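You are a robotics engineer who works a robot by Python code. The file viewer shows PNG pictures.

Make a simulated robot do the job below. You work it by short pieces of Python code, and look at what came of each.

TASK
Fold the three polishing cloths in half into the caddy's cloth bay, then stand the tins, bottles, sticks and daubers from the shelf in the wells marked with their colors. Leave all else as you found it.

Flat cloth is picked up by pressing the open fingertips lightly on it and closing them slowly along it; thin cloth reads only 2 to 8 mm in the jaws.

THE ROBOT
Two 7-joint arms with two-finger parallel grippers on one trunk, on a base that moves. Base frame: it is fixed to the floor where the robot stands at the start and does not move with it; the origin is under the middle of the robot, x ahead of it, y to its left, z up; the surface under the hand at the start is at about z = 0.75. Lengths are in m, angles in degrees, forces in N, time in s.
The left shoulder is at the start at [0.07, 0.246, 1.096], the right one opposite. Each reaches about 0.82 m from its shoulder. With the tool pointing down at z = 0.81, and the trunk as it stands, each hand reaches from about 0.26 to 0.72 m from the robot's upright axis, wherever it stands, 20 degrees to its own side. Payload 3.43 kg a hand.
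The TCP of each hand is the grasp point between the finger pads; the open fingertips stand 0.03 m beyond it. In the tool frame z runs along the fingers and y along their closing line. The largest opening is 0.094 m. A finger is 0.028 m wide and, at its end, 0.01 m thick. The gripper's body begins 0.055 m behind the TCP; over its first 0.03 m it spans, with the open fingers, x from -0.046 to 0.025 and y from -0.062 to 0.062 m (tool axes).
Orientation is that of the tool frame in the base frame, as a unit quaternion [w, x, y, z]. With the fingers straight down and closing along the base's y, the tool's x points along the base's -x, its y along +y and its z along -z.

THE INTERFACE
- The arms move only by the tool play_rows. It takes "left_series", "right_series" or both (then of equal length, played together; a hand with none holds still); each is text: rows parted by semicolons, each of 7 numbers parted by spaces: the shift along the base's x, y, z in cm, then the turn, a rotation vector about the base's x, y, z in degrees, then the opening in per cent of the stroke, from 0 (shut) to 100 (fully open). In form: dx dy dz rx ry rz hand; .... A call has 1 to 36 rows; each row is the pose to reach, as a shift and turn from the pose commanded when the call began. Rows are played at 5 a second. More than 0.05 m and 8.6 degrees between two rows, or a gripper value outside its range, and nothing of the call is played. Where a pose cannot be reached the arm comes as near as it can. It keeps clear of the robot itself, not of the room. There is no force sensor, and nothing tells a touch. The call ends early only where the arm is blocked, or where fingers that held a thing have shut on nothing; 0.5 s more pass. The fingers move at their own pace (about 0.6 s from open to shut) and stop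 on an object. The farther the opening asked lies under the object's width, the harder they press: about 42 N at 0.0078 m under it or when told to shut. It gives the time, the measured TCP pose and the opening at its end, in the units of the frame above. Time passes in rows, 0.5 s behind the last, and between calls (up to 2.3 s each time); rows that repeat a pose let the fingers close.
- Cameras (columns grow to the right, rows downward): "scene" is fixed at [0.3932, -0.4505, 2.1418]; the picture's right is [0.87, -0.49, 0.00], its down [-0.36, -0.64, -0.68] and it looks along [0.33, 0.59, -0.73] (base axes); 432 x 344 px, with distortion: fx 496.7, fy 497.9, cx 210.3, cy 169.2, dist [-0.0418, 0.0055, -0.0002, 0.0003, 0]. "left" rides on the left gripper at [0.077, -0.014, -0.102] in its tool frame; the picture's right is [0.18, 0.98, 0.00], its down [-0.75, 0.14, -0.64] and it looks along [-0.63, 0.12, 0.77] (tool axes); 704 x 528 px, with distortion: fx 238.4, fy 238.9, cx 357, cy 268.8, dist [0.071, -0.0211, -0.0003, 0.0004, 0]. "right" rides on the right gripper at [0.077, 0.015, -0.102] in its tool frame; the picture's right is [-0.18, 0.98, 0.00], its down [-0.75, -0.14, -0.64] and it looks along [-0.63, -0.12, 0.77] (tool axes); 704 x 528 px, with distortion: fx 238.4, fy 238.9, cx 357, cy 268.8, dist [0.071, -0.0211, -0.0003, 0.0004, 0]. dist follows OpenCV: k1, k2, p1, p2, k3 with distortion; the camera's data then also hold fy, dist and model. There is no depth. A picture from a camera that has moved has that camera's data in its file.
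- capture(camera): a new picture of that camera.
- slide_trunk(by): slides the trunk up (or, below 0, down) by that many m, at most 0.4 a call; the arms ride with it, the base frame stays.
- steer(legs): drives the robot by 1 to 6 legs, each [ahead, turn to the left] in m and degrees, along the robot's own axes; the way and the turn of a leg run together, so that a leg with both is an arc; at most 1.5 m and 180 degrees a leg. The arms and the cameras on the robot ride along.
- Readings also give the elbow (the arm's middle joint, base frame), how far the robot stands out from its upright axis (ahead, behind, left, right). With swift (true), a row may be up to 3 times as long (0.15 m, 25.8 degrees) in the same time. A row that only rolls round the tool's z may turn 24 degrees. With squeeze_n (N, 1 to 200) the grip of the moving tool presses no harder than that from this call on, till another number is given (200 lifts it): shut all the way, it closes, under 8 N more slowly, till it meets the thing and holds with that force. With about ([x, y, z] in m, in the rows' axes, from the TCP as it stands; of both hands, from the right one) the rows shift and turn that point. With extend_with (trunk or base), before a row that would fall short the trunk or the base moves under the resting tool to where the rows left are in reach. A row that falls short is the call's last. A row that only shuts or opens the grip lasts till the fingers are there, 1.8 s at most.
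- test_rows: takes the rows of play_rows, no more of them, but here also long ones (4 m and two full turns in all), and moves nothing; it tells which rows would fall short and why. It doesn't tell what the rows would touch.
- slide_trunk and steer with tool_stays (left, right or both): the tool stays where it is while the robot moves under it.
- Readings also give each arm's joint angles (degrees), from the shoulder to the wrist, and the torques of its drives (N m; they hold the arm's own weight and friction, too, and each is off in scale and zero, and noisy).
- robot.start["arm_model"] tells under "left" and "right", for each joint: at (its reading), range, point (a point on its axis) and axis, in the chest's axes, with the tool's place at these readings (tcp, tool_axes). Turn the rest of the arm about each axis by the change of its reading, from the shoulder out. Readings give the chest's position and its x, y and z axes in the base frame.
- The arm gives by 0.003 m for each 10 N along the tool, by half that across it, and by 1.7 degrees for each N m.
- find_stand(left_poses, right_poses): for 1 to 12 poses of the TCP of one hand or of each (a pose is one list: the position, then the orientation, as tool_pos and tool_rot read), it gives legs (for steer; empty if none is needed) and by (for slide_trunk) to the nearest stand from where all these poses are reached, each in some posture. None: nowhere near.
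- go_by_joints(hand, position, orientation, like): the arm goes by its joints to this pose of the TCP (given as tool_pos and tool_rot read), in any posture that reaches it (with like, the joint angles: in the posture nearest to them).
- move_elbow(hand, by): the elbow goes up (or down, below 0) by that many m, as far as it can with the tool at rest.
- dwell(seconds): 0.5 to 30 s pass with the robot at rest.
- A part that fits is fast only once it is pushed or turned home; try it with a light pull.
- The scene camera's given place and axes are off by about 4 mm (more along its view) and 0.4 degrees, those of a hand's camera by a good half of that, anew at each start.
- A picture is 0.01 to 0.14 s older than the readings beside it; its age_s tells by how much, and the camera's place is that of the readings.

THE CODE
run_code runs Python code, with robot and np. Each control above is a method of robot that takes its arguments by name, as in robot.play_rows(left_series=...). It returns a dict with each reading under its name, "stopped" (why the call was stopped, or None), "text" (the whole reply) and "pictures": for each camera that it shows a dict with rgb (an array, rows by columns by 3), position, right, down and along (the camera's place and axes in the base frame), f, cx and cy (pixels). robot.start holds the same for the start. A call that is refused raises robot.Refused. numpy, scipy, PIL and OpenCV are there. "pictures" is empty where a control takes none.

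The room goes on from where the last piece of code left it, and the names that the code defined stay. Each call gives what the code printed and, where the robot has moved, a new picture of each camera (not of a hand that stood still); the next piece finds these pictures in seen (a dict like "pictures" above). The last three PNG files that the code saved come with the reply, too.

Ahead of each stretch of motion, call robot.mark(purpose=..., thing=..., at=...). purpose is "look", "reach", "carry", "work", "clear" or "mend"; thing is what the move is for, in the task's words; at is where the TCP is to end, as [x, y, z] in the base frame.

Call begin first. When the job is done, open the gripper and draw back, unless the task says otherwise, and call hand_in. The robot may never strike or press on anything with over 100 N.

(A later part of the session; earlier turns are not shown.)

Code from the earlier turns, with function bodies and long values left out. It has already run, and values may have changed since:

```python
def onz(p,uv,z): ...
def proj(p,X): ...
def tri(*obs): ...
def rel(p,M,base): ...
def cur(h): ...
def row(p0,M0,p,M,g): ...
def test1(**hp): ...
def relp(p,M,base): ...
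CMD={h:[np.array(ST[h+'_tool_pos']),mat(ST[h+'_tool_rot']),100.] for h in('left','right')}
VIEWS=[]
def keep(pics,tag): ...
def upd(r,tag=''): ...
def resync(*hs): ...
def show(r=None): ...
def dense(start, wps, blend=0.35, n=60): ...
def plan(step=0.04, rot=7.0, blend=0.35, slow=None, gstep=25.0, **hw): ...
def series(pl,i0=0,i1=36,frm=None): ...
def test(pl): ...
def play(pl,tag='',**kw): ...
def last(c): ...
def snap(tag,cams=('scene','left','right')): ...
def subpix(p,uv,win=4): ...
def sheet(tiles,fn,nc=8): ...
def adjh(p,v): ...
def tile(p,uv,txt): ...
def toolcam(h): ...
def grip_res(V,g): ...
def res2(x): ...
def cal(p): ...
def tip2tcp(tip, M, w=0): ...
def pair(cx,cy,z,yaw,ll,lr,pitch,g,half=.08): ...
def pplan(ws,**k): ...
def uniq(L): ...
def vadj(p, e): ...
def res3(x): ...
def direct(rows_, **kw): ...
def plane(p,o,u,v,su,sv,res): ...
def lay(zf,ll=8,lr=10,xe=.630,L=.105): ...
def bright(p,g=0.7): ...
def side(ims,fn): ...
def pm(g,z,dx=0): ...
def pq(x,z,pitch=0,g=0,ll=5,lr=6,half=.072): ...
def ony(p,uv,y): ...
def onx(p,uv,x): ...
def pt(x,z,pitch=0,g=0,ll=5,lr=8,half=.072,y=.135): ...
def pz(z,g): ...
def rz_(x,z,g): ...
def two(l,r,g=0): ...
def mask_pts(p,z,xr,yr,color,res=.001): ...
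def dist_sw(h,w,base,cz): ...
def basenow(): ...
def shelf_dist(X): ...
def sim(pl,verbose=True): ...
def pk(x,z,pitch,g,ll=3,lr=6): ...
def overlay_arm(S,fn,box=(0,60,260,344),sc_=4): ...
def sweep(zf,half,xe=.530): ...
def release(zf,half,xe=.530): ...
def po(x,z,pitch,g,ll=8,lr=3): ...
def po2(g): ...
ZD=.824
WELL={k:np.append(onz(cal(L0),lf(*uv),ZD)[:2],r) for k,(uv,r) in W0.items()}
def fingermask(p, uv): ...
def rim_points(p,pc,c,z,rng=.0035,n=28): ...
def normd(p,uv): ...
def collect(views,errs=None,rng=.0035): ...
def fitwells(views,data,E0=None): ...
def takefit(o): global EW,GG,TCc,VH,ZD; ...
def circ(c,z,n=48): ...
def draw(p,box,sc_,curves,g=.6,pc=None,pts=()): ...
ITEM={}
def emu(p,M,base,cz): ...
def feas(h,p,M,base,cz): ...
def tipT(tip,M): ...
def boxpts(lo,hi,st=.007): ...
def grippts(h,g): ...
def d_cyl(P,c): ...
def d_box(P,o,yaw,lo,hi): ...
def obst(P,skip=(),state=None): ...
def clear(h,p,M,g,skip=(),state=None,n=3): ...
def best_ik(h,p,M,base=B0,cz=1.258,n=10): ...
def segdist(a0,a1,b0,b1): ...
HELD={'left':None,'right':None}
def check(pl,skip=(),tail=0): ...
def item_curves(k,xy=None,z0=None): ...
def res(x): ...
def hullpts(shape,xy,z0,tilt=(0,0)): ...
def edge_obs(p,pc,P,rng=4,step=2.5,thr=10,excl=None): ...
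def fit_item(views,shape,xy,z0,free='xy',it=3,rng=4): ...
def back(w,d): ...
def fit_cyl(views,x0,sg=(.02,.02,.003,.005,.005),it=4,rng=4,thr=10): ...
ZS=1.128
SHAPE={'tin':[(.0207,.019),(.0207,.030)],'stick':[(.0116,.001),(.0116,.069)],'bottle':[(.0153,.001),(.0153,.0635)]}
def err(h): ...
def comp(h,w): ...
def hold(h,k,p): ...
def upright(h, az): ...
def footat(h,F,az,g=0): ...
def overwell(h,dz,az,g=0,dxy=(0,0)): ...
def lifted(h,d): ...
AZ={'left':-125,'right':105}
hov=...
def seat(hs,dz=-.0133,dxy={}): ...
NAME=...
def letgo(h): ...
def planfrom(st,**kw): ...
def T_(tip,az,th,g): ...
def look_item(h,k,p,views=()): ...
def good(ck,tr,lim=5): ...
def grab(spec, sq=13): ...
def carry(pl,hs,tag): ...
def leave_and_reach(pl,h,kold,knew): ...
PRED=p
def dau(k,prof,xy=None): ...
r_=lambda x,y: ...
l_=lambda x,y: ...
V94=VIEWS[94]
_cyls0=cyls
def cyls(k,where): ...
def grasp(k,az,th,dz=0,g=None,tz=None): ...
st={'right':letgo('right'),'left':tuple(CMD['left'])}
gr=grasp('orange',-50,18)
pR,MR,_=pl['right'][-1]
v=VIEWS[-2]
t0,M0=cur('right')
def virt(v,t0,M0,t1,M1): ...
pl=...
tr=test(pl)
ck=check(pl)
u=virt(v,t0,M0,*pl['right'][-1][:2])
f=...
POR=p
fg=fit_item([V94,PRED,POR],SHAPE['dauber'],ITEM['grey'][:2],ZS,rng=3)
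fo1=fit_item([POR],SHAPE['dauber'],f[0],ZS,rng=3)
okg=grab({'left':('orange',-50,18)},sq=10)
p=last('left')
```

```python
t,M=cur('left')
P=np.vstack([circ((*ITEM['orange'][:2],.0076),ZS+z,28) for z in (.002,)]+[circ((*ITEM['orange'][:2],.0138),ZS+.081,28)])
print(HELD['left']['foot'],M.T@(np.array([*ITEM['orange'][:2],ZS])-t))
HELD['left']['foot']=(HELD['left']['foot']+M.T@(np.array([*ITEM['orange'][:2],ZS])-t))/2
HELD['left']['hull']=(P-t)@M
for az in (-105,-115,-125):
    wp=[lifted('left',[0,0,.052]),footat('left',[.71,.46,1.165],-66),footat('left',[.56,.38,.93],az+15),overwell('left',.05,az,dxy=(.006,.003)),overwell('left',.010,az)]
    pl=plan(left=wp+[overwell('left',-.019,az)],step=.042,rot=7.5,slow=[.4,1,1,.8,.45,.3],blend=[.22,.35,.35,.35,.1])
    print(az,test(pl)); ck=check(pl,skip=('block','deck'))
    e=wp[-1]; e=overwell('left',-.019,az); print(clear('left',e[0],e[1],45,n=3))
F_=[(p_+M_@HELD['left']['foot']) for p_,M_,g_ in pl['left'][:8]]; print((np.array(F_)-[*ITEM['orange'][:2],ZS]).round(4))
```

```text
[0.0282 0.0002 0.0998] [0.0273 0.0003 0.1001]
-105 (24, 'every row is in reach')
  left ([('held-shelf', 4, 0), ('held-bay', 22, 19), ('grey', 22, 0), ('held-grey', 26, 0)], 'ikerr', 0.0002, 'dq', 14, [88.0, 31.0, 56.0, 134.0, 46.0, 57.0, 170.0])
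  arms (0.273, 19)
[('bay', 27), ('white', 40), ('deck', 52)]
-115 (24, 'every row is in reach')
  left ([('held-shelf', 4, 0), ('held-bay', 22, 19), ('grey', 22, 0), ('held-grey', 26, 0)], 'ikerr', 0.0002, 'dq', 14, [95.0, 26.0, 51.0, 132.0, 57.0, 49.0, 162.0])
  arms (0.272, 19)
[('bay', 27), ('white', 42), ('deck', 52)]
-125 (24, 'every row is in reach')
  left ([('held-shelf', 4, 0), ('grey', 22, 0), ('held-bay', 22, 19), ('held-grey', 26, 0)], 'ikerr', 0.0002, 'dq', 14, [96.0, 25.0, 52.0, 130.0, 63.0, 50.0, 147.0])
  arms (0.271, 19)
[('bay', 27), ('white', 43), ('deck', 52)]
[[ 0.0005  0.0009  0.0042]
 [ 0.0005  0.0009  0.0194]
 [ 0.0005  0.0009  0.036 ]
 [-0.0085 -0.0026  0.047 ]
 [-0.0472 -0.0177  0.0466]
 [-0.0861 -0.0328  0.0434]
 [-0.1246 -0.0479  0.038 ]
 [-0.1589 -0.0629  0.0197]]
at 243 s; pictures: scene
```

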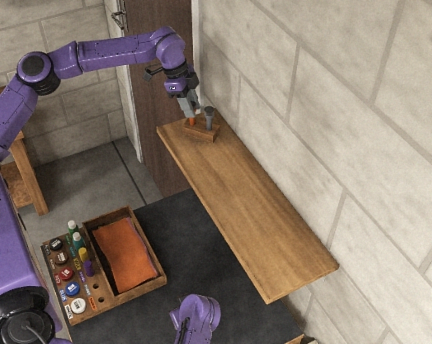

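```python
def carry_dauber(k,mid,az,tag):
    AZ['left']=az
    wp=[lifted('left',[0,0,.066]),footat('left',[.71,.45,1.17],-64),footat('left',mid,az+15),overwell('left',.05,az,dxy=(.005,.002)),overwell('left',.010,az)]
    pl=plan(left=wp,step=.042,rot=7.5,slow=[.36,1,1,.8,.45],blend=[.16,.35,.35,.35])
    F_=np.array([(p_+M_@HELD['left']['foot']) for p_,M_,g_ in pl['left'][:7]]); print((F_-F_[0]*[1,1,0]-[0,0,ZS]).round(4))
    tr=test(pl); print(tr); ck=check(pl,skip=('block',))
    if not good(ck,tr): return None
    robot.mark(purpose='carry',thing=NAME[k],at=[float(x) for x in pl['left'][-1][0]])
    play(pl); ps=snap(tag,('left','right')); 
    t,M=cur('left'); P=t+HELD['left']['hull']@M.T
    uv=proj(cal(ps[1]),[*WELL[k][:2],ZD+.02])[0]; b=tuple(int(a) for a in(uv[0]-35,uv[1]-45,uv[0]+35,uv[1]+45))
    side([hov('left',ps[0],box=(310,110,420,250)),draw(ps[1],b,8,[(P,'cyan'),(circ(WELL[k],ZD),'red')],.7)],'a.png'); return ps
ps=carry_dauber('orange',[.56,.38,.93],-120,'hov_orange')
```

```text
[[ 0.      0.      0.0036]
 [ 0.      0.      0.0174]
 [ 0.      0.      0.0324]
 [ 0.      0.      0.0473]
 [-0.0042 -0.0019  0.0603]
 [-0.0379 -0.0171  0.0594]
 [-0.0758 -0.0341  0.0541]]
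(23, 'every row is in reach')
  left ([('held-shelf', 4, 0), ('held-deck', 10, 22), ('grey', 22, 1), ('held-bay', 23, 20)], 'ikerr', 0.0001, 'dq', 13, [99.0, 27.0, 54.0, 134.0, 64.0, 52.0, 152.0])
  arms (0.271, 20)
t 248.3 stopped None base [0.2091, 0.2995, -0.0] chest [0.2116, 0.2982, 1.2561]
left [0.4522 0.3189 0.9376] err mm [-0.2 -0.7  1.3] deg [-0.1  0.3  0.2] w 0.0276 q [99.0, 27.4, 54.6, 134.4, 64.4, 52.1, 152.3] tq [9.83, -0.07, 5.69, 2.29, -0.06, -0.23, 0.0]
right [0.6196 0.105  0.9472] err mm [ 0.1 -0.   1.2] deg [ 0.  -0.2  0.2] w 0.0378 q [77.6, 71.9, 78.1, 119.6, -66.6, -57.8, -34.3] tq [10.39, 2.1, 8.25, 1.51, 0.24, 0.25, -0.1]
left orange foot-well mm [-0.6 -0.9 11.3]
at 248 s; pictures: scene, left, a.png
```

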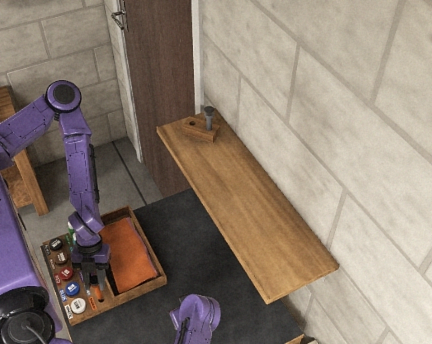

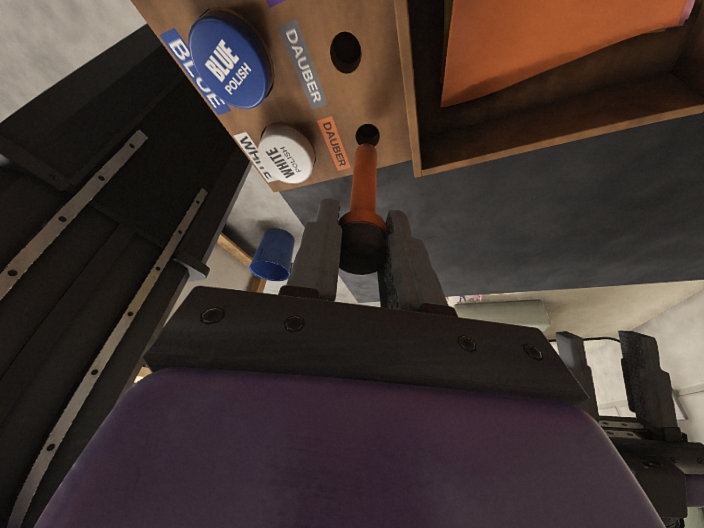

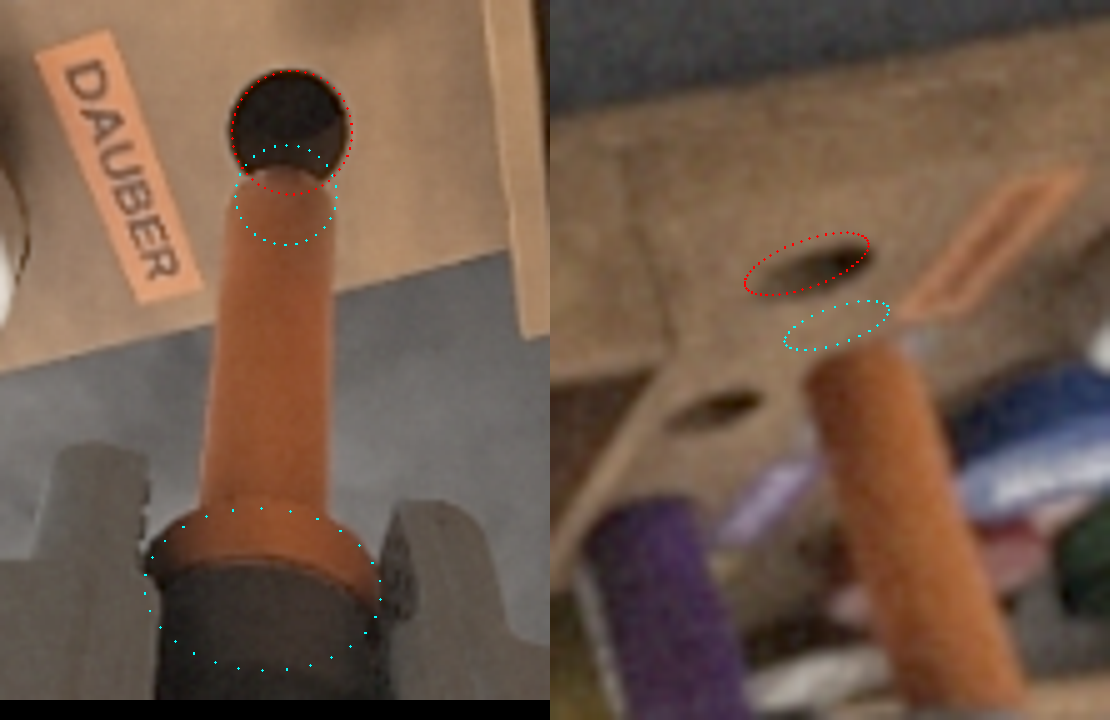

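```python
pl_,pr_=ps; cl,cr=cal(pl_),cal(pr_)
uv=proj(cr,[*WELL['orange'][:2],ZD+.02])[0]; b=tuple(int(a) for a in(uv[0]-35,uv[1]-45,uv[0]+35,uv[1]+45))
L_=lambda x,y:(310+x/5-.5,110+y/5-.5); R_=lambda x,y:(b[0]+(x-550)/8-.5,b[1]+y/8-.5)
Wc,e1=tri((cl,L_(289,129)),(cr,R_(813,268))); Fc,e2=tri((cl,L_(282,216)),(cr,R_(855,358)))
print('well',Wc,e1,(Wc-[*WELL['orange'][:2],ZD])*1000); print('foot',Fc,e2,(Fc-Wc)*1000)
t,M=cur('left'); Fm=t+M@HELD['left']['foot']; print('foot - model foot',(Fc-Fm)*1000)
print('well by left only',(onz(cl,L_(289,129),ZD)-[*WELL['orange'][:2],ZD])*1000,' by right only',(onz(cr,R_(813,268),ZD)-[*WELL['orange'][:2],ZD])*1000)
cv=[(circ((Fc[0],Fc[1],.0076),Fc[2]+z,28),'cyan') for z in (0,.03)]+[(circ((Wc[0],Wc[1],.0092),Wc[2]),'red')]
side([draw(pl_,(340,115,400,190),10,cv,.7),draw(pr_,(b[0]+15,b[1]+18,b[0]+65,b[1]+80),12,cv,.7)],'a.png')
```

```text
well [0.4495 0.3167 0.8229] [0.0006, 0.0006] [-0.6806  0.9247  0.2532]
foot [0.4486 0.3151 0.8421] [0.0007, 0.0007] [-0.8884 -1.686  19.1352]
foot - model foot [-0.9276  0.1638  8.0641]
well by left only [-0.1214  1.0584  0.    ]  by right only [-1.6491  1.6114  0.    ]
at 248 s; pictures: a.png
```

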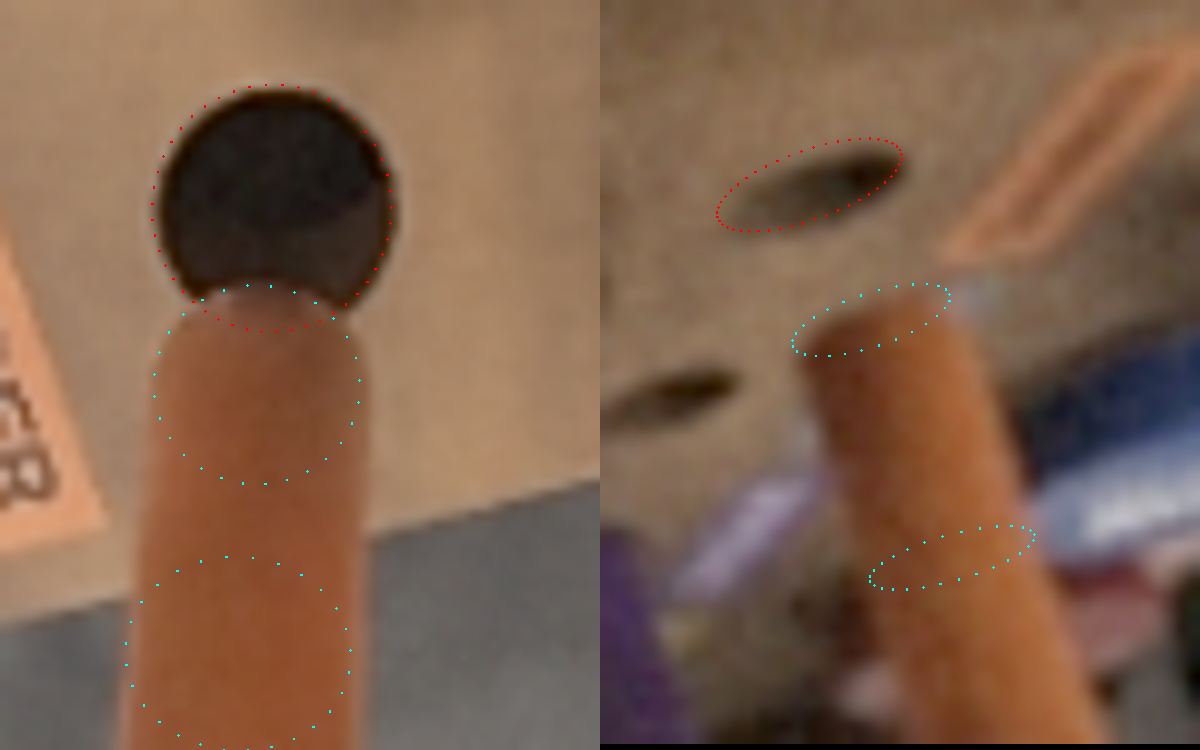

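```python
def setfoot(h,Fc):
    t,M=cur(h); d=M.T@(Fc-t)-HELD[h]['foot']; HELD[h]['foot']=HELD[h]['foot']+d
    HELD[h]['hull']=(np.vstack([circ((Fc[0],Fc[1],.0079),Fc[2]+z,28) for z in (0,.03)])-t)@M
setfoot('left',Fc); WELL['orange']=(Wc[0],Wc[1],.0092)
def lower(h,dz,dxy=(0,0),step=.008):
    k=HELD[h]['k']; tg=comp(h,overwell(h,dz,AZ[h],dxy=dxy)); e0=err(h)
    pl=plan(step=step,**{h:[tg]}); tr=test(pl)
    if 'every' not in tr[1]: print(tr); return None
    robot.mark(purpose='carry',thing=NAME[k],at=[float(x) for x in tg[0]]); play(pl)
    print('extra give mm',((err(h)-e0)*1000).round(1))
    return both(k)
def both(k):
    ps=snap('low_'+k,('left','right')); t,M=cur('left'); F=t+M@HELD['left']['foot']; print('foot-well mm',((F-[*WELL[k][:2],ZD])*1000).round(1))
    cv=[(t+HELD['left']['hull']@M.T,'cyan'),(circ(WELL[k],ZD),'red')]; ims=[]
    for p_,hw,s in zip(ps,(30,25),(10,12)):
        uv=proj(cal(p_),[*WELL[k][:2],ZD])[0]; ims.append(draw(p_,tuple(int(a) for a in(uv[0]-hw,uv[1]-hw*.8,uv[0]+hw,uv[1]+hw*1.7)),s,cv,.7))
    side(ims,'a.png'); return ps
ps=lower('left',.002)
```

```text
t 249.6 stopped None base [0.2091, 0.2995, -0.0] chest [0.2117, 0.2982, 1.2553]
left [0.4524 0.3202 0.9202] err mm [-0.5 -1.   1.3] deg [-0.   0.2  0.3] w 0.0276 q [97.7, 26.2, 52.4, 132.8, 62.3, 50.0, 153.7] tq [9.77, -0.89, 5.86, 2.28, 0.0, -0.28, -0.02]
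right [0.6196 0.1051 0.9473] err mm [0.1 0.1 1.3] deg [-0.  -0.1  0.3] w 0.0378 q [77.7, 72.0, 78.1, 119.7, -66.5, -57.9, -34.2] tq [10.86, 2.18, 8.29, 1.83, 0.2, 0.24, -0.13]
extra give mm [-0.3 -0.2 -0. ]
foot-well mm [-0.5 -0.3  2. ]
at 250 s; pictures: scene, left, a.png
```

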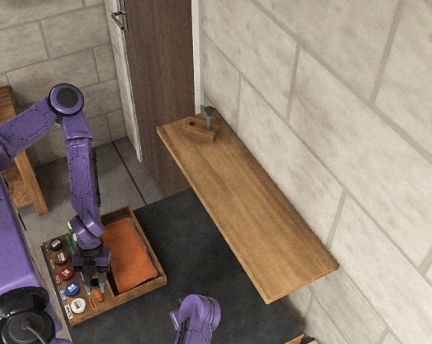

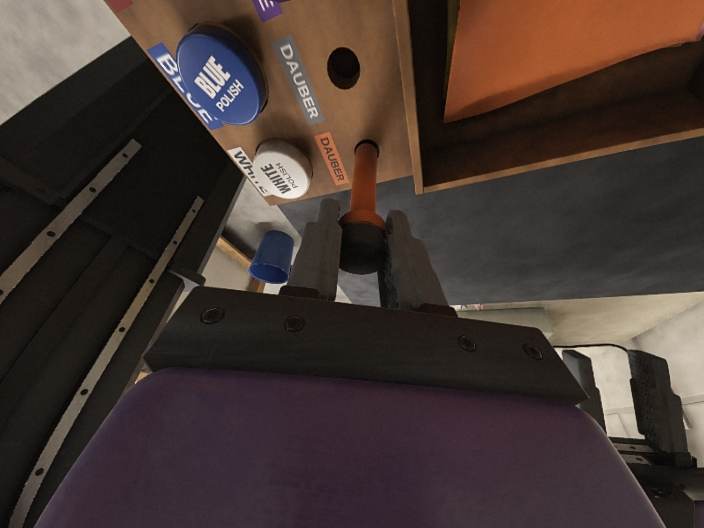

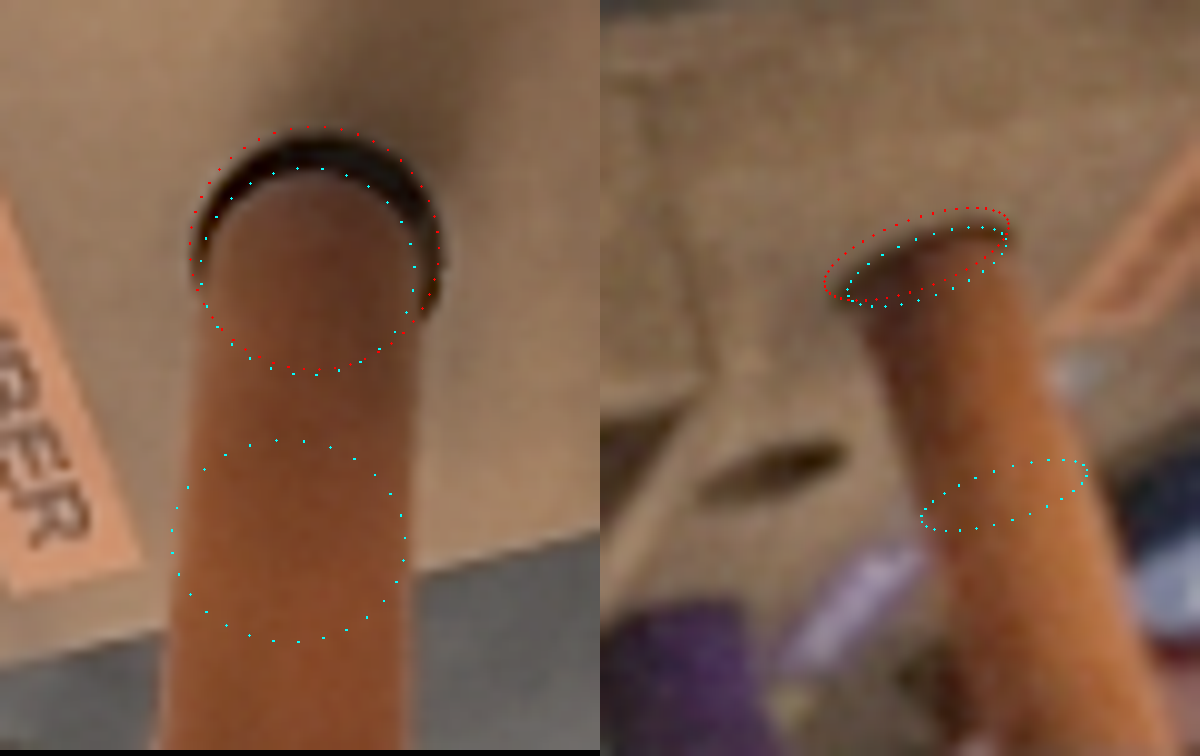

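```python
ps=lower('left',-.0148,step=.007)
```

```text
t 250.8 stopped None base [0.2091, 0.2995, -0.0] chest [0.2115, 0.2981, 1.2554]
left [0.4531 0.3207 0.9046] err mm [-0.  -0.7  2.4] deg [-0.1  0.3  0.2] w 0.0276 q [95.5, 25.5, 51.2, 131.1, 60.2, 48.9, 154.2] tq [9.16, -0.01, 4.67, 2.16, -0.02, -0.12, -0.07]
right [0.6195 0.105  0.9474] err mm [ 0.  -0.   1.4] deg [ 0.  -0.2  0.2] w 0.0378 q [77.7, 72.0, 78.1, 119.7, -66.5, -57.9, -34.2] tq [10.35, 1.72, 8.01, 1.65, 0.14, 0.29, -0.07]
extra give mm [0.4 0.3 1.2]
foot-well mm [  0.    0.1 -13.6]
at 251 s; pictures: scene, left, a.png
```

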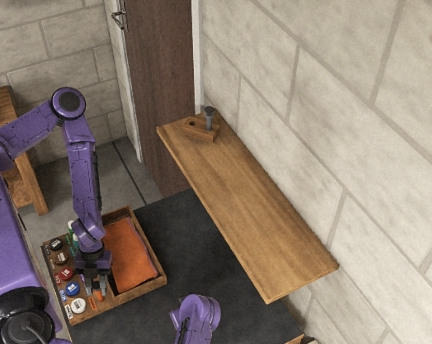

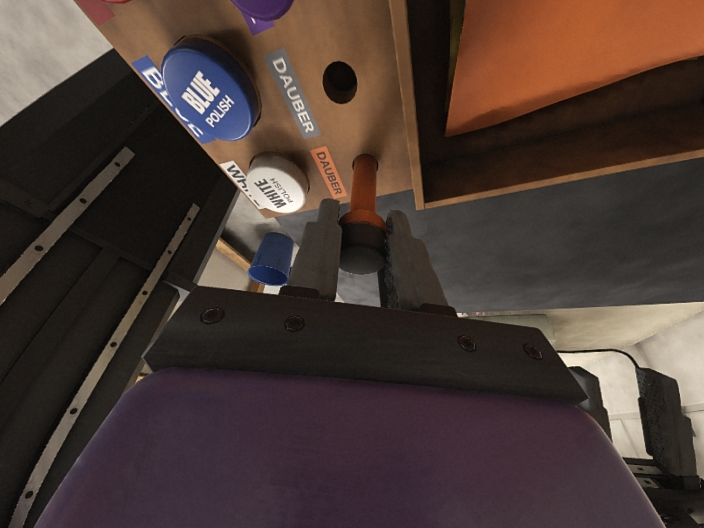

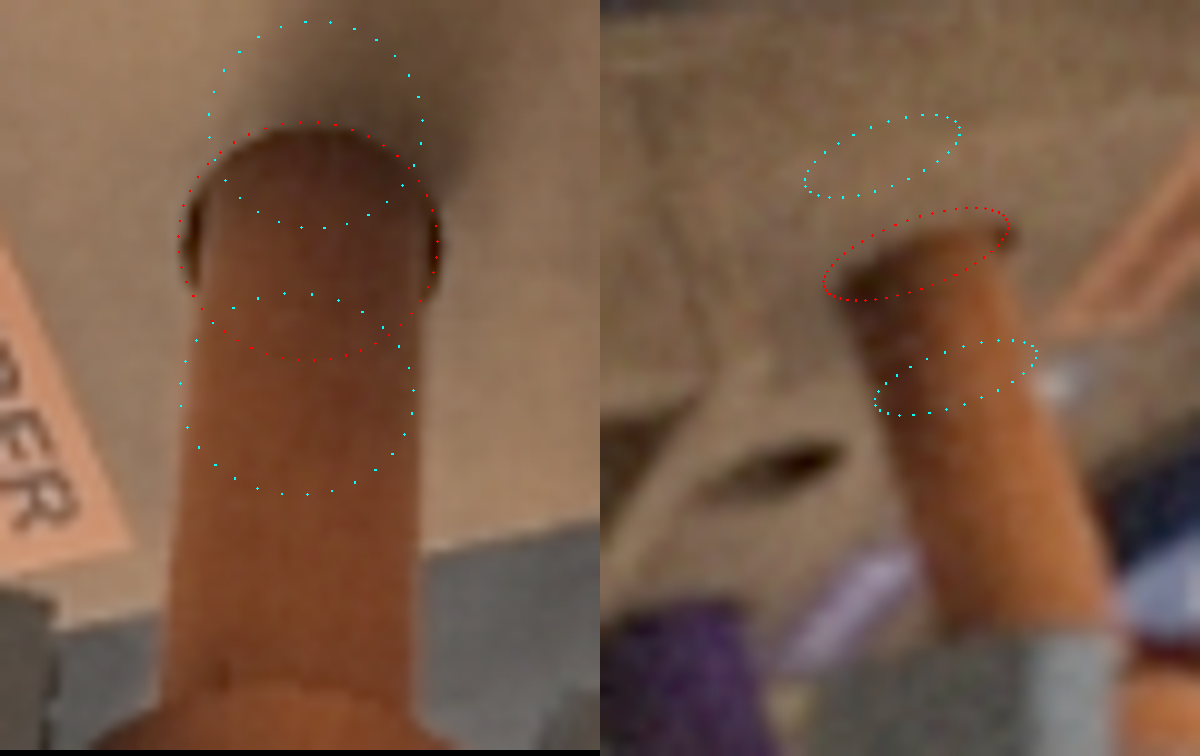

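```python
def cyls(k,where):
    if k not in('orange','grey'): return _cyls0(k,where)
    x_,y_,h_=ITEM[k]; z0=ZS
    if where=='well': x_,y_=WELL[k][:2]; z0=ZD-.021
    return [(x_,y_,z0+.007,z0+.08,.008),(x_,y_,z0+.075,z0+h_,.014)]
FOOT_OR=HELD['left']['foot'].copy()
ITEM['grey'][:2]=fg[0]
st={'left':letgo('left')}
gr=grasp('grey',-45,22)
pl=planfrom(st,left=[back(st['left'],.05),T_([.57,.40,1.02],-103,19,45),T_([.74,.50,1.25],-56,22,45),back(gr,.085),back(gr,.045)],step=.042,rot=7.5,slow=[.45,1,1,1,.55],blend=[.22,.4,.4,.35])
tr=test(pl); print(tr); ck=check(pl)
if good(ck,tr):
    leave_and_reach(pl,'left','orange','grey')
    p,PR=snap('pre_grey',('left','right'))
    f,im=look_item('left','grey',p,views=[V94,PRED]); f1=fit_item([p],SHAPE['dauber'],f[0],ZS,rng=3); print(f[0],f1[:5])
    side([draw(p,(290,120,430,270),5,[(f[5],'cyan')]+dau('grey',[(.009,.03)],f[0]),.8),draw(PR,(440,170,580,320),5,[],.7)],'a.png')
```

```text
(22, 'every row is in reach')
  left ([('orange', 6, 0), ('grey', 16, 21), ('bay', 22, 0), ('wall', 32, 21)], 'ikerr', 0.0001, 'dq', 14, [122.0, 25.0, 62.0, 51.0, 101.0, 93.0, 128.0])
  arms (0.276, 1)
t 251.3 stopped None base [0.2091, 0.2995, -0.0] chest [0.2119, 0.2982, 1.2553]
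left [0.4533 0.3206 0.9032] err mm [ 0.2 -0.8  1. ] deg [-0.1  0.3  0.2] w 0.0426 q [95.3, 25.4, 51.1, 130.9, 60.0, 48.8, 154.3] tq [10.19, -0.81, 6.11, 2.91, 0.13, -0.15, -0.03]
right [0.6197 0.1051 0.9471] err mm [0.2 0.1 1.1] deg [-0.  -0.1  0.3] w 0.0378 q [77.7, 72.0, 78.1, 119.7, -66.5, -57.9, -34.2] tq [11.33, 2.16, 8.36, 2.28, 0.26, 0.23, -0.02]
t 256.2 stopped None base [0.2091, 0.2995, -0.0] chest [0.2116, 0.2981, 1.2553]
left [0.8875 0.4947 1.2739] err mm [-0.2 -0.4  1.3] deg [-0.2 -0.1  0.1] w 0.0426 q [121.4, 25.4, 63.3, 51.8, 100.0, 93.2, 128.9] tq [16.29, -1.97, 6.33, -3.4, 0.22, -0.27, -0.04]
right [0.6195 0.105  0.9472] err mm [ 0.  -0.   1.2] deg [ 0.  -0.2  0.2] w 0.0378 q [77.7, 72.0, 78.1, 119.7, -66.5, -57.9, -34.2] tq [10.42, 2.27, 8.67, 1.83, 0.24, 0.27, -0.08]
grey moved mm [0.3 0.1] (np.float64(-0.00028863179918844786), np.float64(-2.5093512893757627e-06), [57, 57, 76], 0.5022529862443719)
[0.9042 0.4791] (array([0.9045, 0.4791]), np.float64(-4.0421598745776705e-06), np.float64(-6.030171824180699e-07), [58], 0.29007386985853145)
at 256 s; pictures: scene, left, a.png
```

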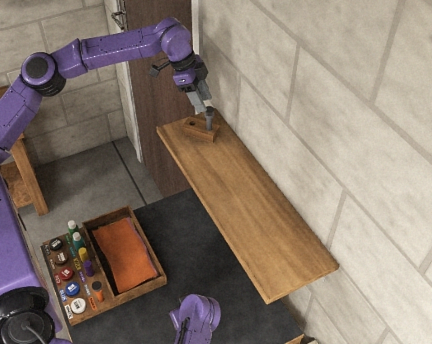

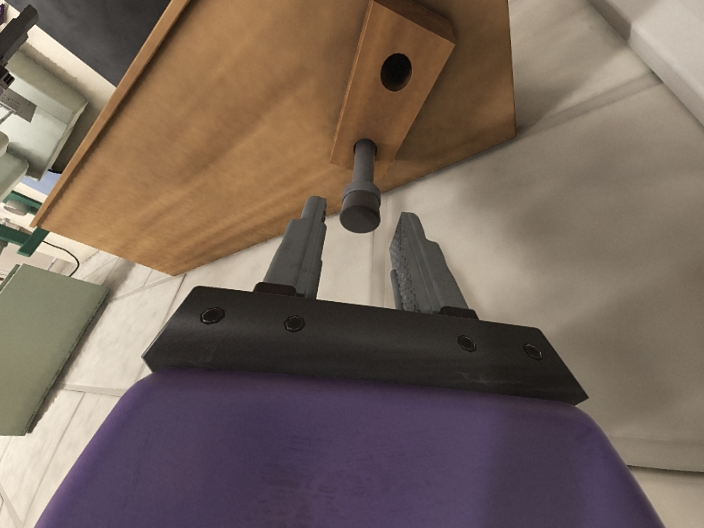

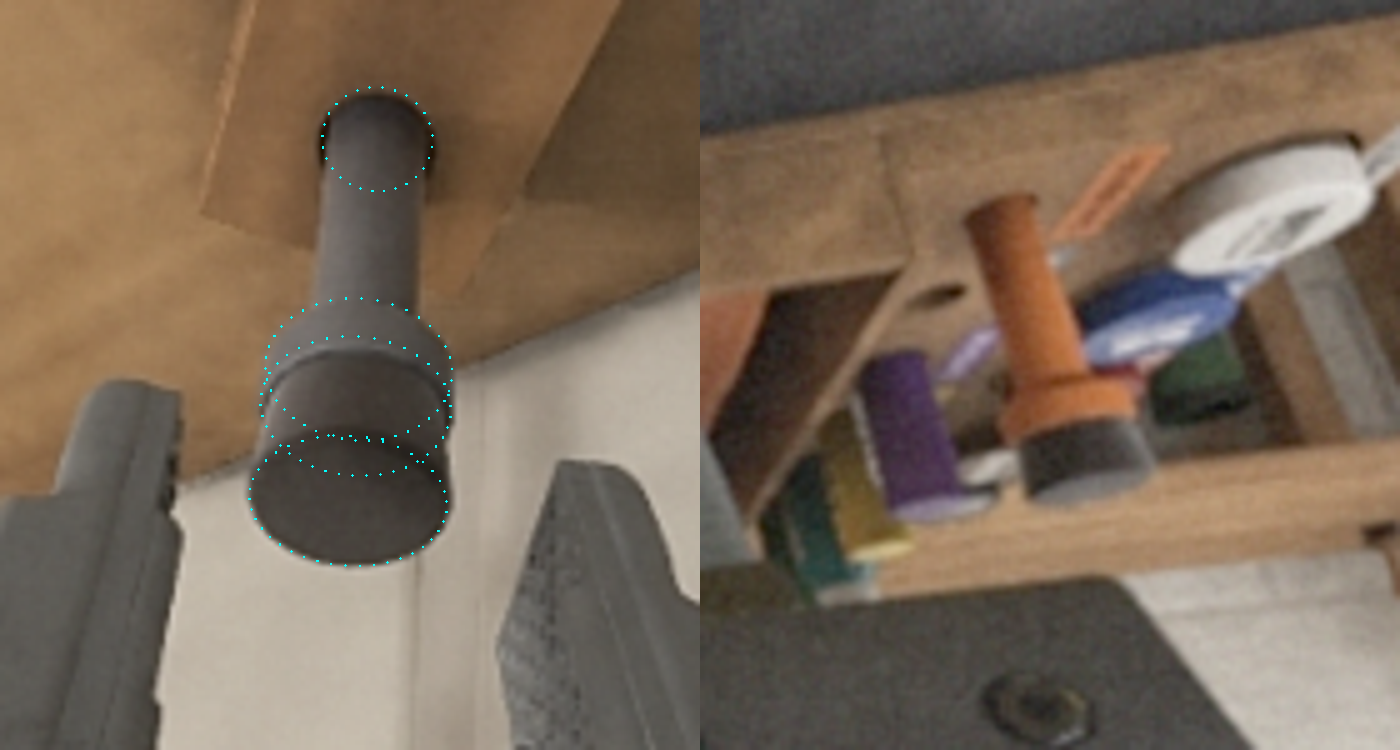

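```python
ITEM['grey'][:2]=(f[0]+f1[0])/2
grab({'left':('grey',-45,22)},sq=10)
t,M=cur('left'); F0=t+M@HELD['left']['foot']
Fg=np.array([*(F0[:2]+ITEM['grey'][:2])/2,ZS+.008]); setfoot('left',Fg); print(Fg)
WELL['grey']=(.4522-.0007,.3653+.0009,.0092)
for az in (-105,-112,-120):
    wp=[lifted('left',[0,0,.066]),footat('left',[.71,.45,1.17],-64),footat('left',[.56,.40,.93],az+15),overwell('left',.055,az,dxy=(.005,.001)),overwell('left',.010,az)]
    pl=plan(left=wp+[overwell('left',-.016,az)],step=.042,rot=7.5,slow=[.36,1,1,.8,.45,.3],blend=[.16,.35,.35,.35,.1])
    print(az,test(pl)); ck=check(pl,skip=('block','deck'))
    e=overwell('left',-.0145,az); print(clear('left',e[0],e[1],30,n=3),clear('left',e[0],e[1],42,n=3))
```

```text
t 258.9 stopped None base [0.2091, 0.2995, -0.0] chest [0.2113, 0.2982, 1.2554]
left [0.8999 0.4828 1.2317] err mm [-0.4 -0.9  2.2] deg [-0.2 -0.2  0.1] w 0.0276 q [116.9, 24.5, 64.0, 52.0, 100.3, 87.8, 131.6] tq [16.52, -1.24, 5.12, -2.33, 0.12, -0.07, -0.01]
right [0.6193 0.105  0.9473] err mm [-0.2 -0.   1.3] deg [ 0.  -0.2  0.2] w 0.0378 q [77.7, 72.0, 78.1, 119.7, -66.5, -57.9, -34.2] tq [10.22, 1.76, 8.28, 2.01, 0.23, 0.27, -0.06]
grey foot in tool [0.0345 0.0001 0.0979] fit (array([0.9038, 0.4791]), np.float64(-1.6395697793510938e-06), np.float64(-6.438612520730364e-07), [30], 0.2767716627197956) axis offset at tip level [0.0066 0.0001 0.03  ]
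[0.9041 0.4791 1.136 ]
-105 (26, 'left hand would fall short: row 20, 21 (row 20: joint 4 at its end (1 is at the shoulder); short by 0.011 m and 1.0 degrees; another posture of the arm reaches the last pose; with extend_with the robot looks for a place from which the rows are in reach)')
  left ([('held-shelf', 10, 0), ('orange', 15, 23), ('wall', 19, 0), ('held-orange', 22, 23)], 'ikerr', 0.0129, 'dq', 15, [97.0, 41.0, 43.0, 139.0, 49.0, 42.0, 168.0])
  arms (0.31, 18)
[('orange', 16), ('purple', 24), ('bay', 25)] [('orange', 17), ('bay', 24), ('purple', 26)]
-112 (26, 'every row is in reach')
  left ([('held-shelf', 10, 0), ('orange', 14, 23), ('wall', 19, 0), ('held-orange', 21, 23)], 'ikerr', 0.0056, 'dq', 15, [97.0, 41.0, 44.0, 137.0, 55.0, 43.0, 155.0])
  arms (0.309, 18)
[('orange', 14), ('purple', 23), ('bay', 25)] [('orange', 14), ('purple', 23), ('bay', 24)]
-120 (25, 'every row is in reach')
  left ([('held-shelf', 10, 0), ('orange', 14, 23), ('wall', 19, 0), ('purple', 20, 24)], 'ikerr', 0.0002, 'dq', 17, [96.0, 40.0, 46.0, 135.0, 62.0, 45.0, 142.0])
  arms (0.309, 17)
[('orange', 11), ('purple', 20), ('bay', 25)] [('orange', 11), ('purple', 20), ('bay', 24)]
at 259 s; pictures: scene, left, b.png
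```

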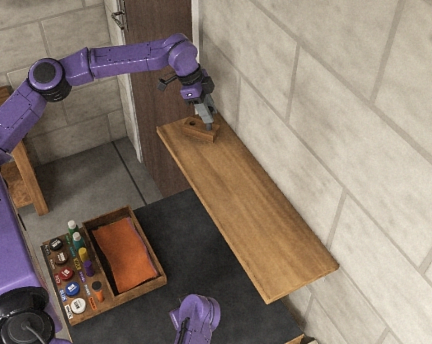

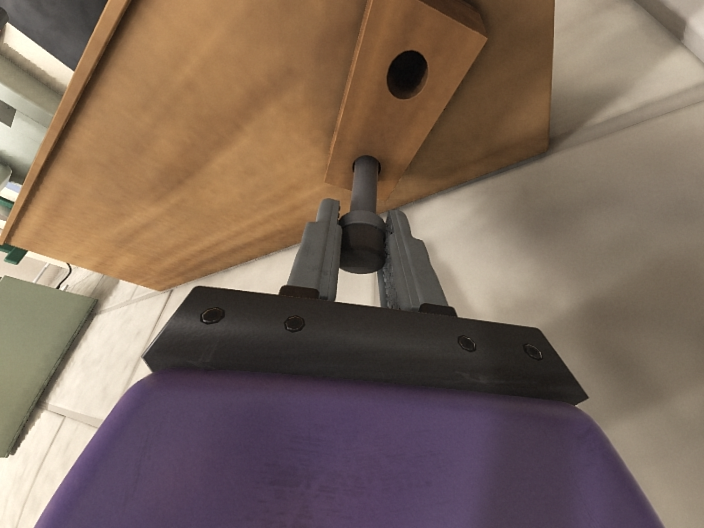

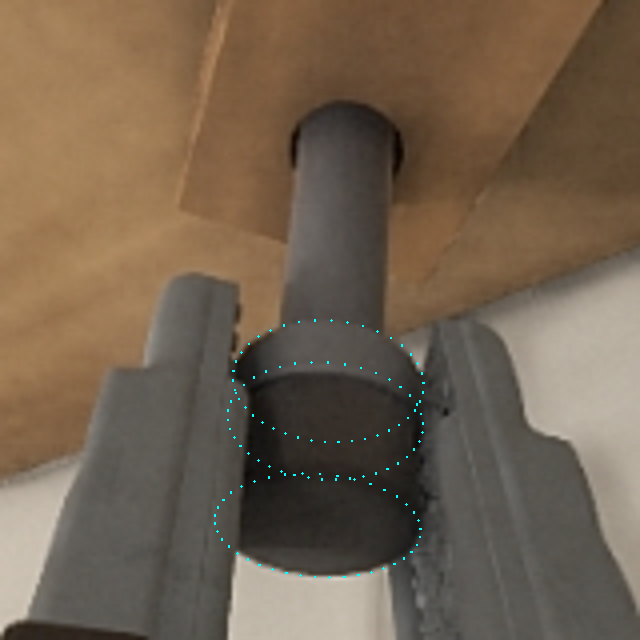

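```python
k='grey'; AZ['left']=az=-120
wp=[lifted('left',[0,0,.066]),footat('left',[.72,.44,1.18],-62),footat('left',[.58,.39,.93],az+15),overwell('left',.05,az,dxy=(.010,.002)),overwell('left',.004,az,dxy=(.0005,.0007))]
pl=plan(left=wp,step=.042,rot=7.5,slow=[.36,1,1,.8,.42],blend=[.16,.35,.35,.35])
F_=np.array([(p_+M_@HELD['left']['foot']) for p_,M_,g_ in pl['left']]); print((F_[:7]-F_[0]*[1,1,0]-[0,0,ZS]).round(4)); print((F_[-6:]-[*WELL[k][:2],ZD]).round(4))
e=overwell('left',-.0145,az); e=(e[0],e[1],42)
print('retreat',test(plan(left=wp+[e,back(e,.045),T_([.56,.42,.96],-112,22,42)],step=.042,rot=7.5,slow=[1,1,1,1,1,.4,.4,1],blend=[.16,.35,.35,.35,.1,.02,.25])))
tr=test(pl); print(tr); ck=check(pl,skip=('block','deck'))
if good(ck,tr):
    robot.mark(purpose='carry',thing=NAME[k],at=[float(x) for x in pl['left'][-1][0]])
    play(pl); ps=both(k)
```

```text
[[ 0.      0.      0.0107]
 [ 0.      0.      0.0242]
 [ 0.      0.      0.0389]
 [ 0.      0.      0.0537]
 [-0.0036 -0.0008  0.0669]
 [-0.0364 -0.008   0.0679]
 [-0.0764 -0.0168  0.0636]]
[[0.0532 0.0099 0.0709]
 [0.0248 0.0047 0.055 ]
 [0.01   0.0021 0.0412]
 [0.0048 0.0013 0.025 ]
 [0.0017 0.0009 0.0096]
 [0.0005 0.0007 0.004 ]]
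retreat (28, 'every row is in reach')
(24, 'every row is in reach')
  left ([('held-shelf', 10, 0), ('orange', 15, 23), ('wall', 19, 3), ('held-bay', 20, 21)], 'ikerr', 0.0002, 'dq', 15, [99.0, 42.0, 47.0, 138.0, 65.0, 47.0, 140.0])
  arms (0.3, 17)
t 264.2 stopped None base [0.2091, 0.2995, -0.0] chest [0.2116, 0.2982, 1.2553]
left [0.454  0.3714 0.9237] err mm [-0.5 -0.5  1.3] deg [-0.2 -0.2  0.2] w 0.0274 q [99.1, 42.1, 47.2, 138.1, 64.5, 47.0, 140.6] tq [8.96, -1.02, 5.15, 2.98, 0.05, -0.29, 0.0]
right [0.6196 0.105  0.9472] err mm [ 0.1 -0.   1.2] deg [ 0.  -0.2  0.2] w 0.0378 q [77.7, 72.0, 78.1, 119.7, -66.5, -57.9, -34.2] tq [10.5, 1.88, 8.51, 1.6, 0.23, 0.24, -0.13]
foot-well mm [ 0.3 -0.   5.3]
at 264 s; pictures: scene, left, a.png
```

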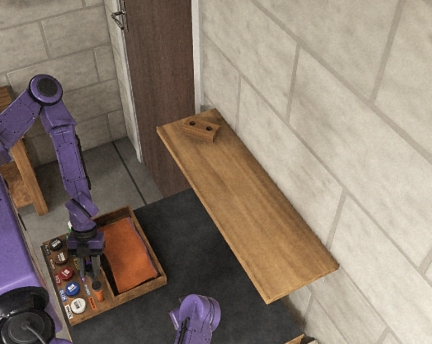

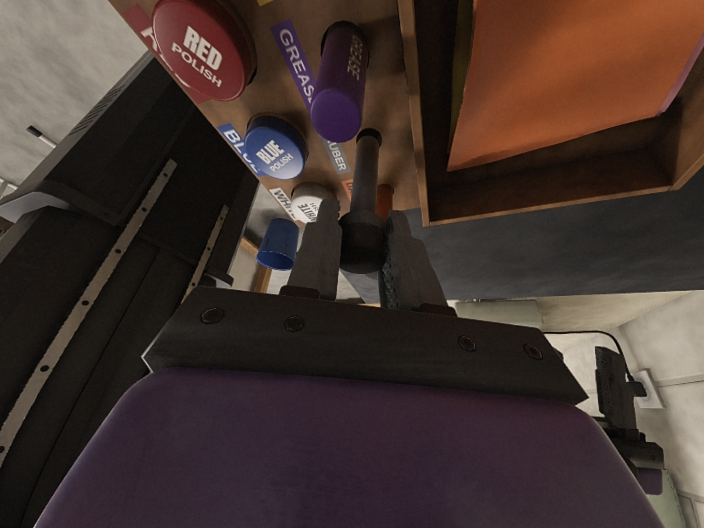

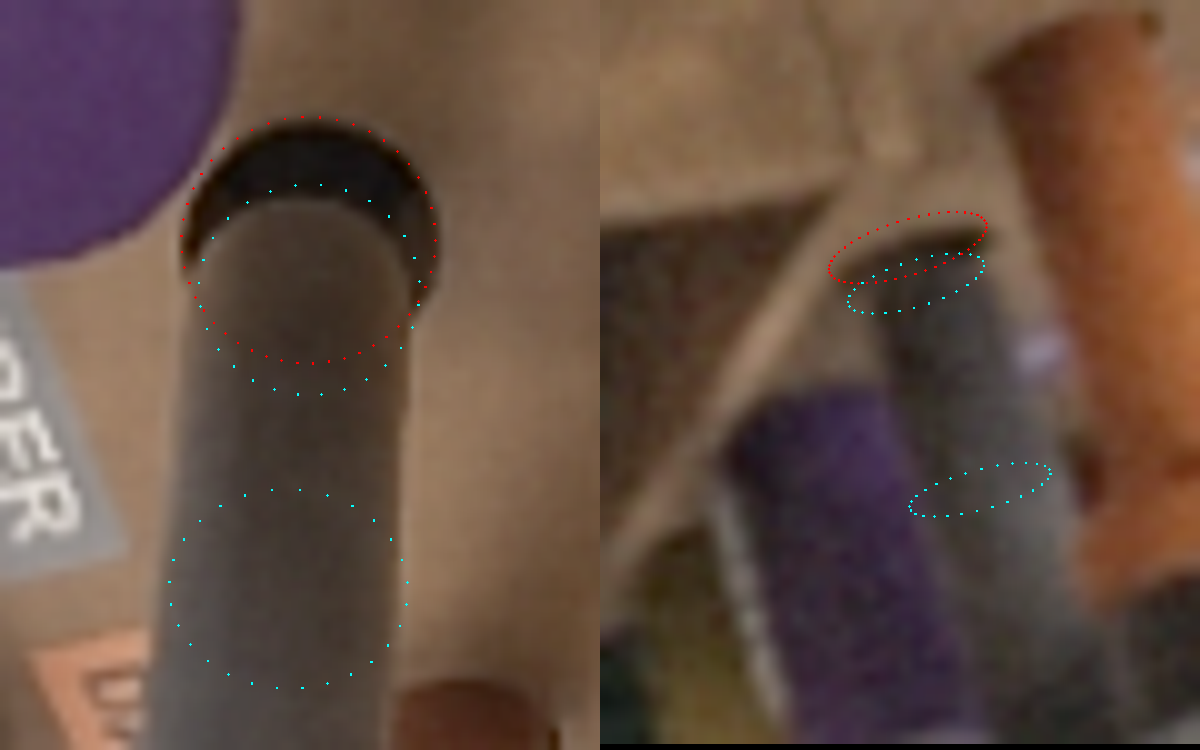

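```python
dxy=(.0012,.0002); e0=err('left')
w1=comp('left',overwell('left',.0025,az,dxy=dxy)); w2=comp('left',overwell('left',-.0143,az,dxy=dxy))
rows=[w1]+[(w1[0]+(w2[0]-w1[0])*s,w2[1],0) for s in (.15,.45,.78,1.)]
pl={'left':rows}; tr=test(pl); print(tr)
if 'every' in tr[1]:
    robot.mark(purpose='carry',thing=NAME['grey'],at=[float(x) for x in w2[0]]); play(pl)
    print('extra give',((err('left')-e0)*1000).round(1)); ps=both('grey')
```

```text
(5, 'every row is in reach')
t 265.6 stopped None base [0.2091, 0.2995, -0.0] chest [0.2117, 0.2983, 1.2558]
left [0.4552 0.371  0.9049] err mm [-0.5 -0.8  2.1] deg [-0.2 -0.2  0.2] w 0.0274 q [96.8, 40.2, 45.8, 135.6, 62.4, 44.7, 142.1] tq [8.86, -1.06, 4.38, 3.13, -0.01, -0.09, -0.03]
right [0.6196 0.1051 0.9472] err mm [0.1 0.1 1.2] deg [-0.  -0.1  0.3] w 0.0378 q [77.7, 72.0, 78.1, 119.6, -66.6, -57.8, -34.3] tq [10.38, 1.37, 8.18, 1.65, 0.26, 0.26, -0.09]
extra give [ 0.  -0.4  0.8]
foot-well mm [  1.5  -0.4 -13.5]
at 266 s; pictures: scene, left, a.png
```

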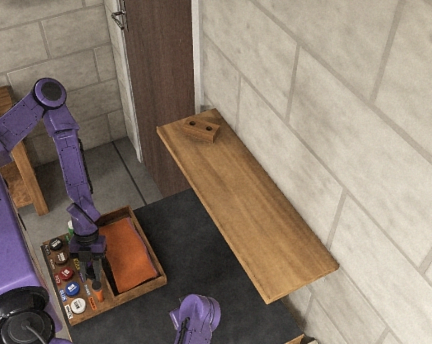

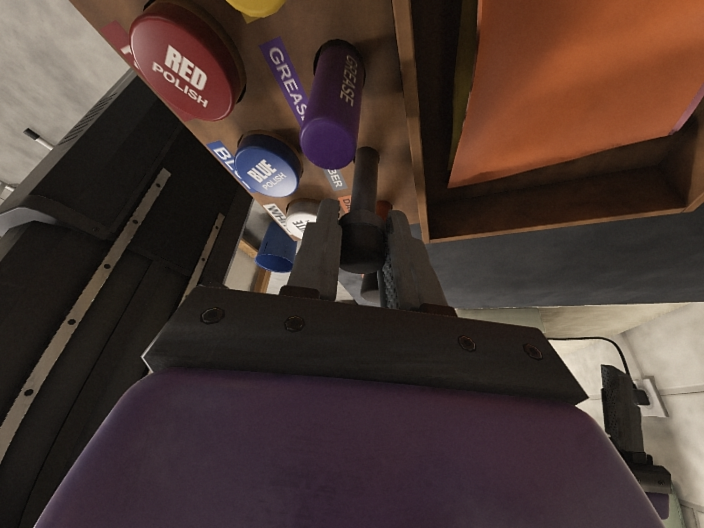

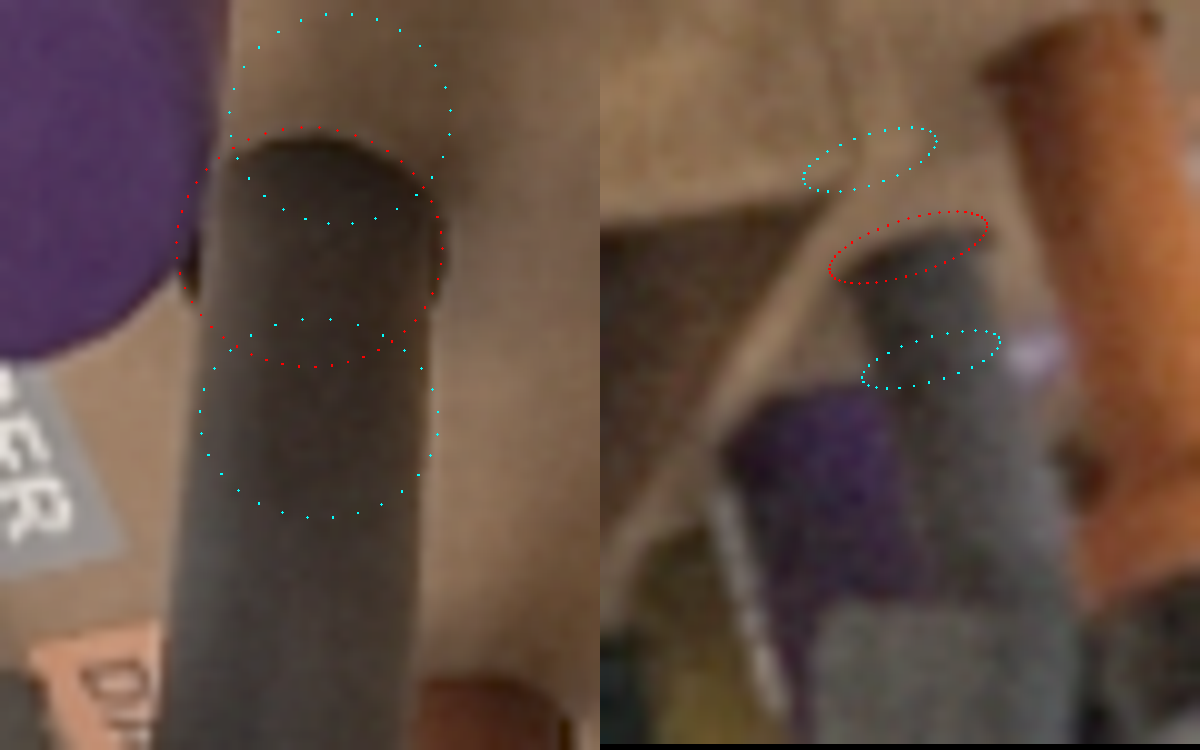

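```python
s_=letgo('left'); st={'left':(s_[0],s_[1],43)}
pl=planfrom(st,left=[back(st['left'],.046),T_([.55,.43,.97],-122,25,55),T_([.62,.50,1.03],-128,32,80)],step=.042,rot=7.5,slow=[.45,.9,1],blend=[.22,.4])
tr=test(pl); print(tr); ck=check(pl)
c=ck['left'][0]
if 'every' in tr[1] and all(x[1]>=8 or (x[0]=='grey' and x[1]>=3) for x in c):
    robot.mark(purpose='clear',thing=NAME['grey'],at=[float(x) for x in pl['left'][-1][0]])
    play(pl)
    SF,LF,RF=snap('final')
    side([draw(LF,(130,0,560,260),3,[],.75)],'a.png')
    side([draw(RF,(340,150,640,310),4,[],.7)],'b.png')
    side([draw(SF,(25,190,185,335),6,[],.85)],'c.png')
```

```text
(11, 'every row is in reach')
  left ([('grey', 5, 0), ('orange', 13, 0), ('purple', 19, 0), ('bay', 23, 0)], 'ikerr', 0.0001, 'dq', 13, [119.0, 60.0, 49.0, 109.0, 108.0, 86.0, 58.0])
  arms (0.316, 0)
t 268.6 stopped None base [0.2091, 0.2995, -0.0] chest [0.2117, 0.2983, 1.2558]
left [0.6299 0.5119 1.0571] err mm [ 0.1 -0.6  1.7] deg [-0.4  0.   0.2] w 0.0754 q [118.0, 60.6, 50.7, 108.5, 107.3, 86.4, 58.6] tq [11.95, -4.49, 7.79, -1.52, 0.54, 0.34, -0.14]
right [0.6196 0.1051 0.9472] err mm [0.1 0.1 1.2] deg [-0.  -0.1  0.3] w 0.0378 q [77.7, 72.0, 78.1, 119.6, -66.6, -57.8, -34.3] tq [11.08, 1.59, 8.25, 1.63, 0.25, 0.3, -0.08]
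at 269 s; pictures: scene, left, a.png, b.png, c.png
```

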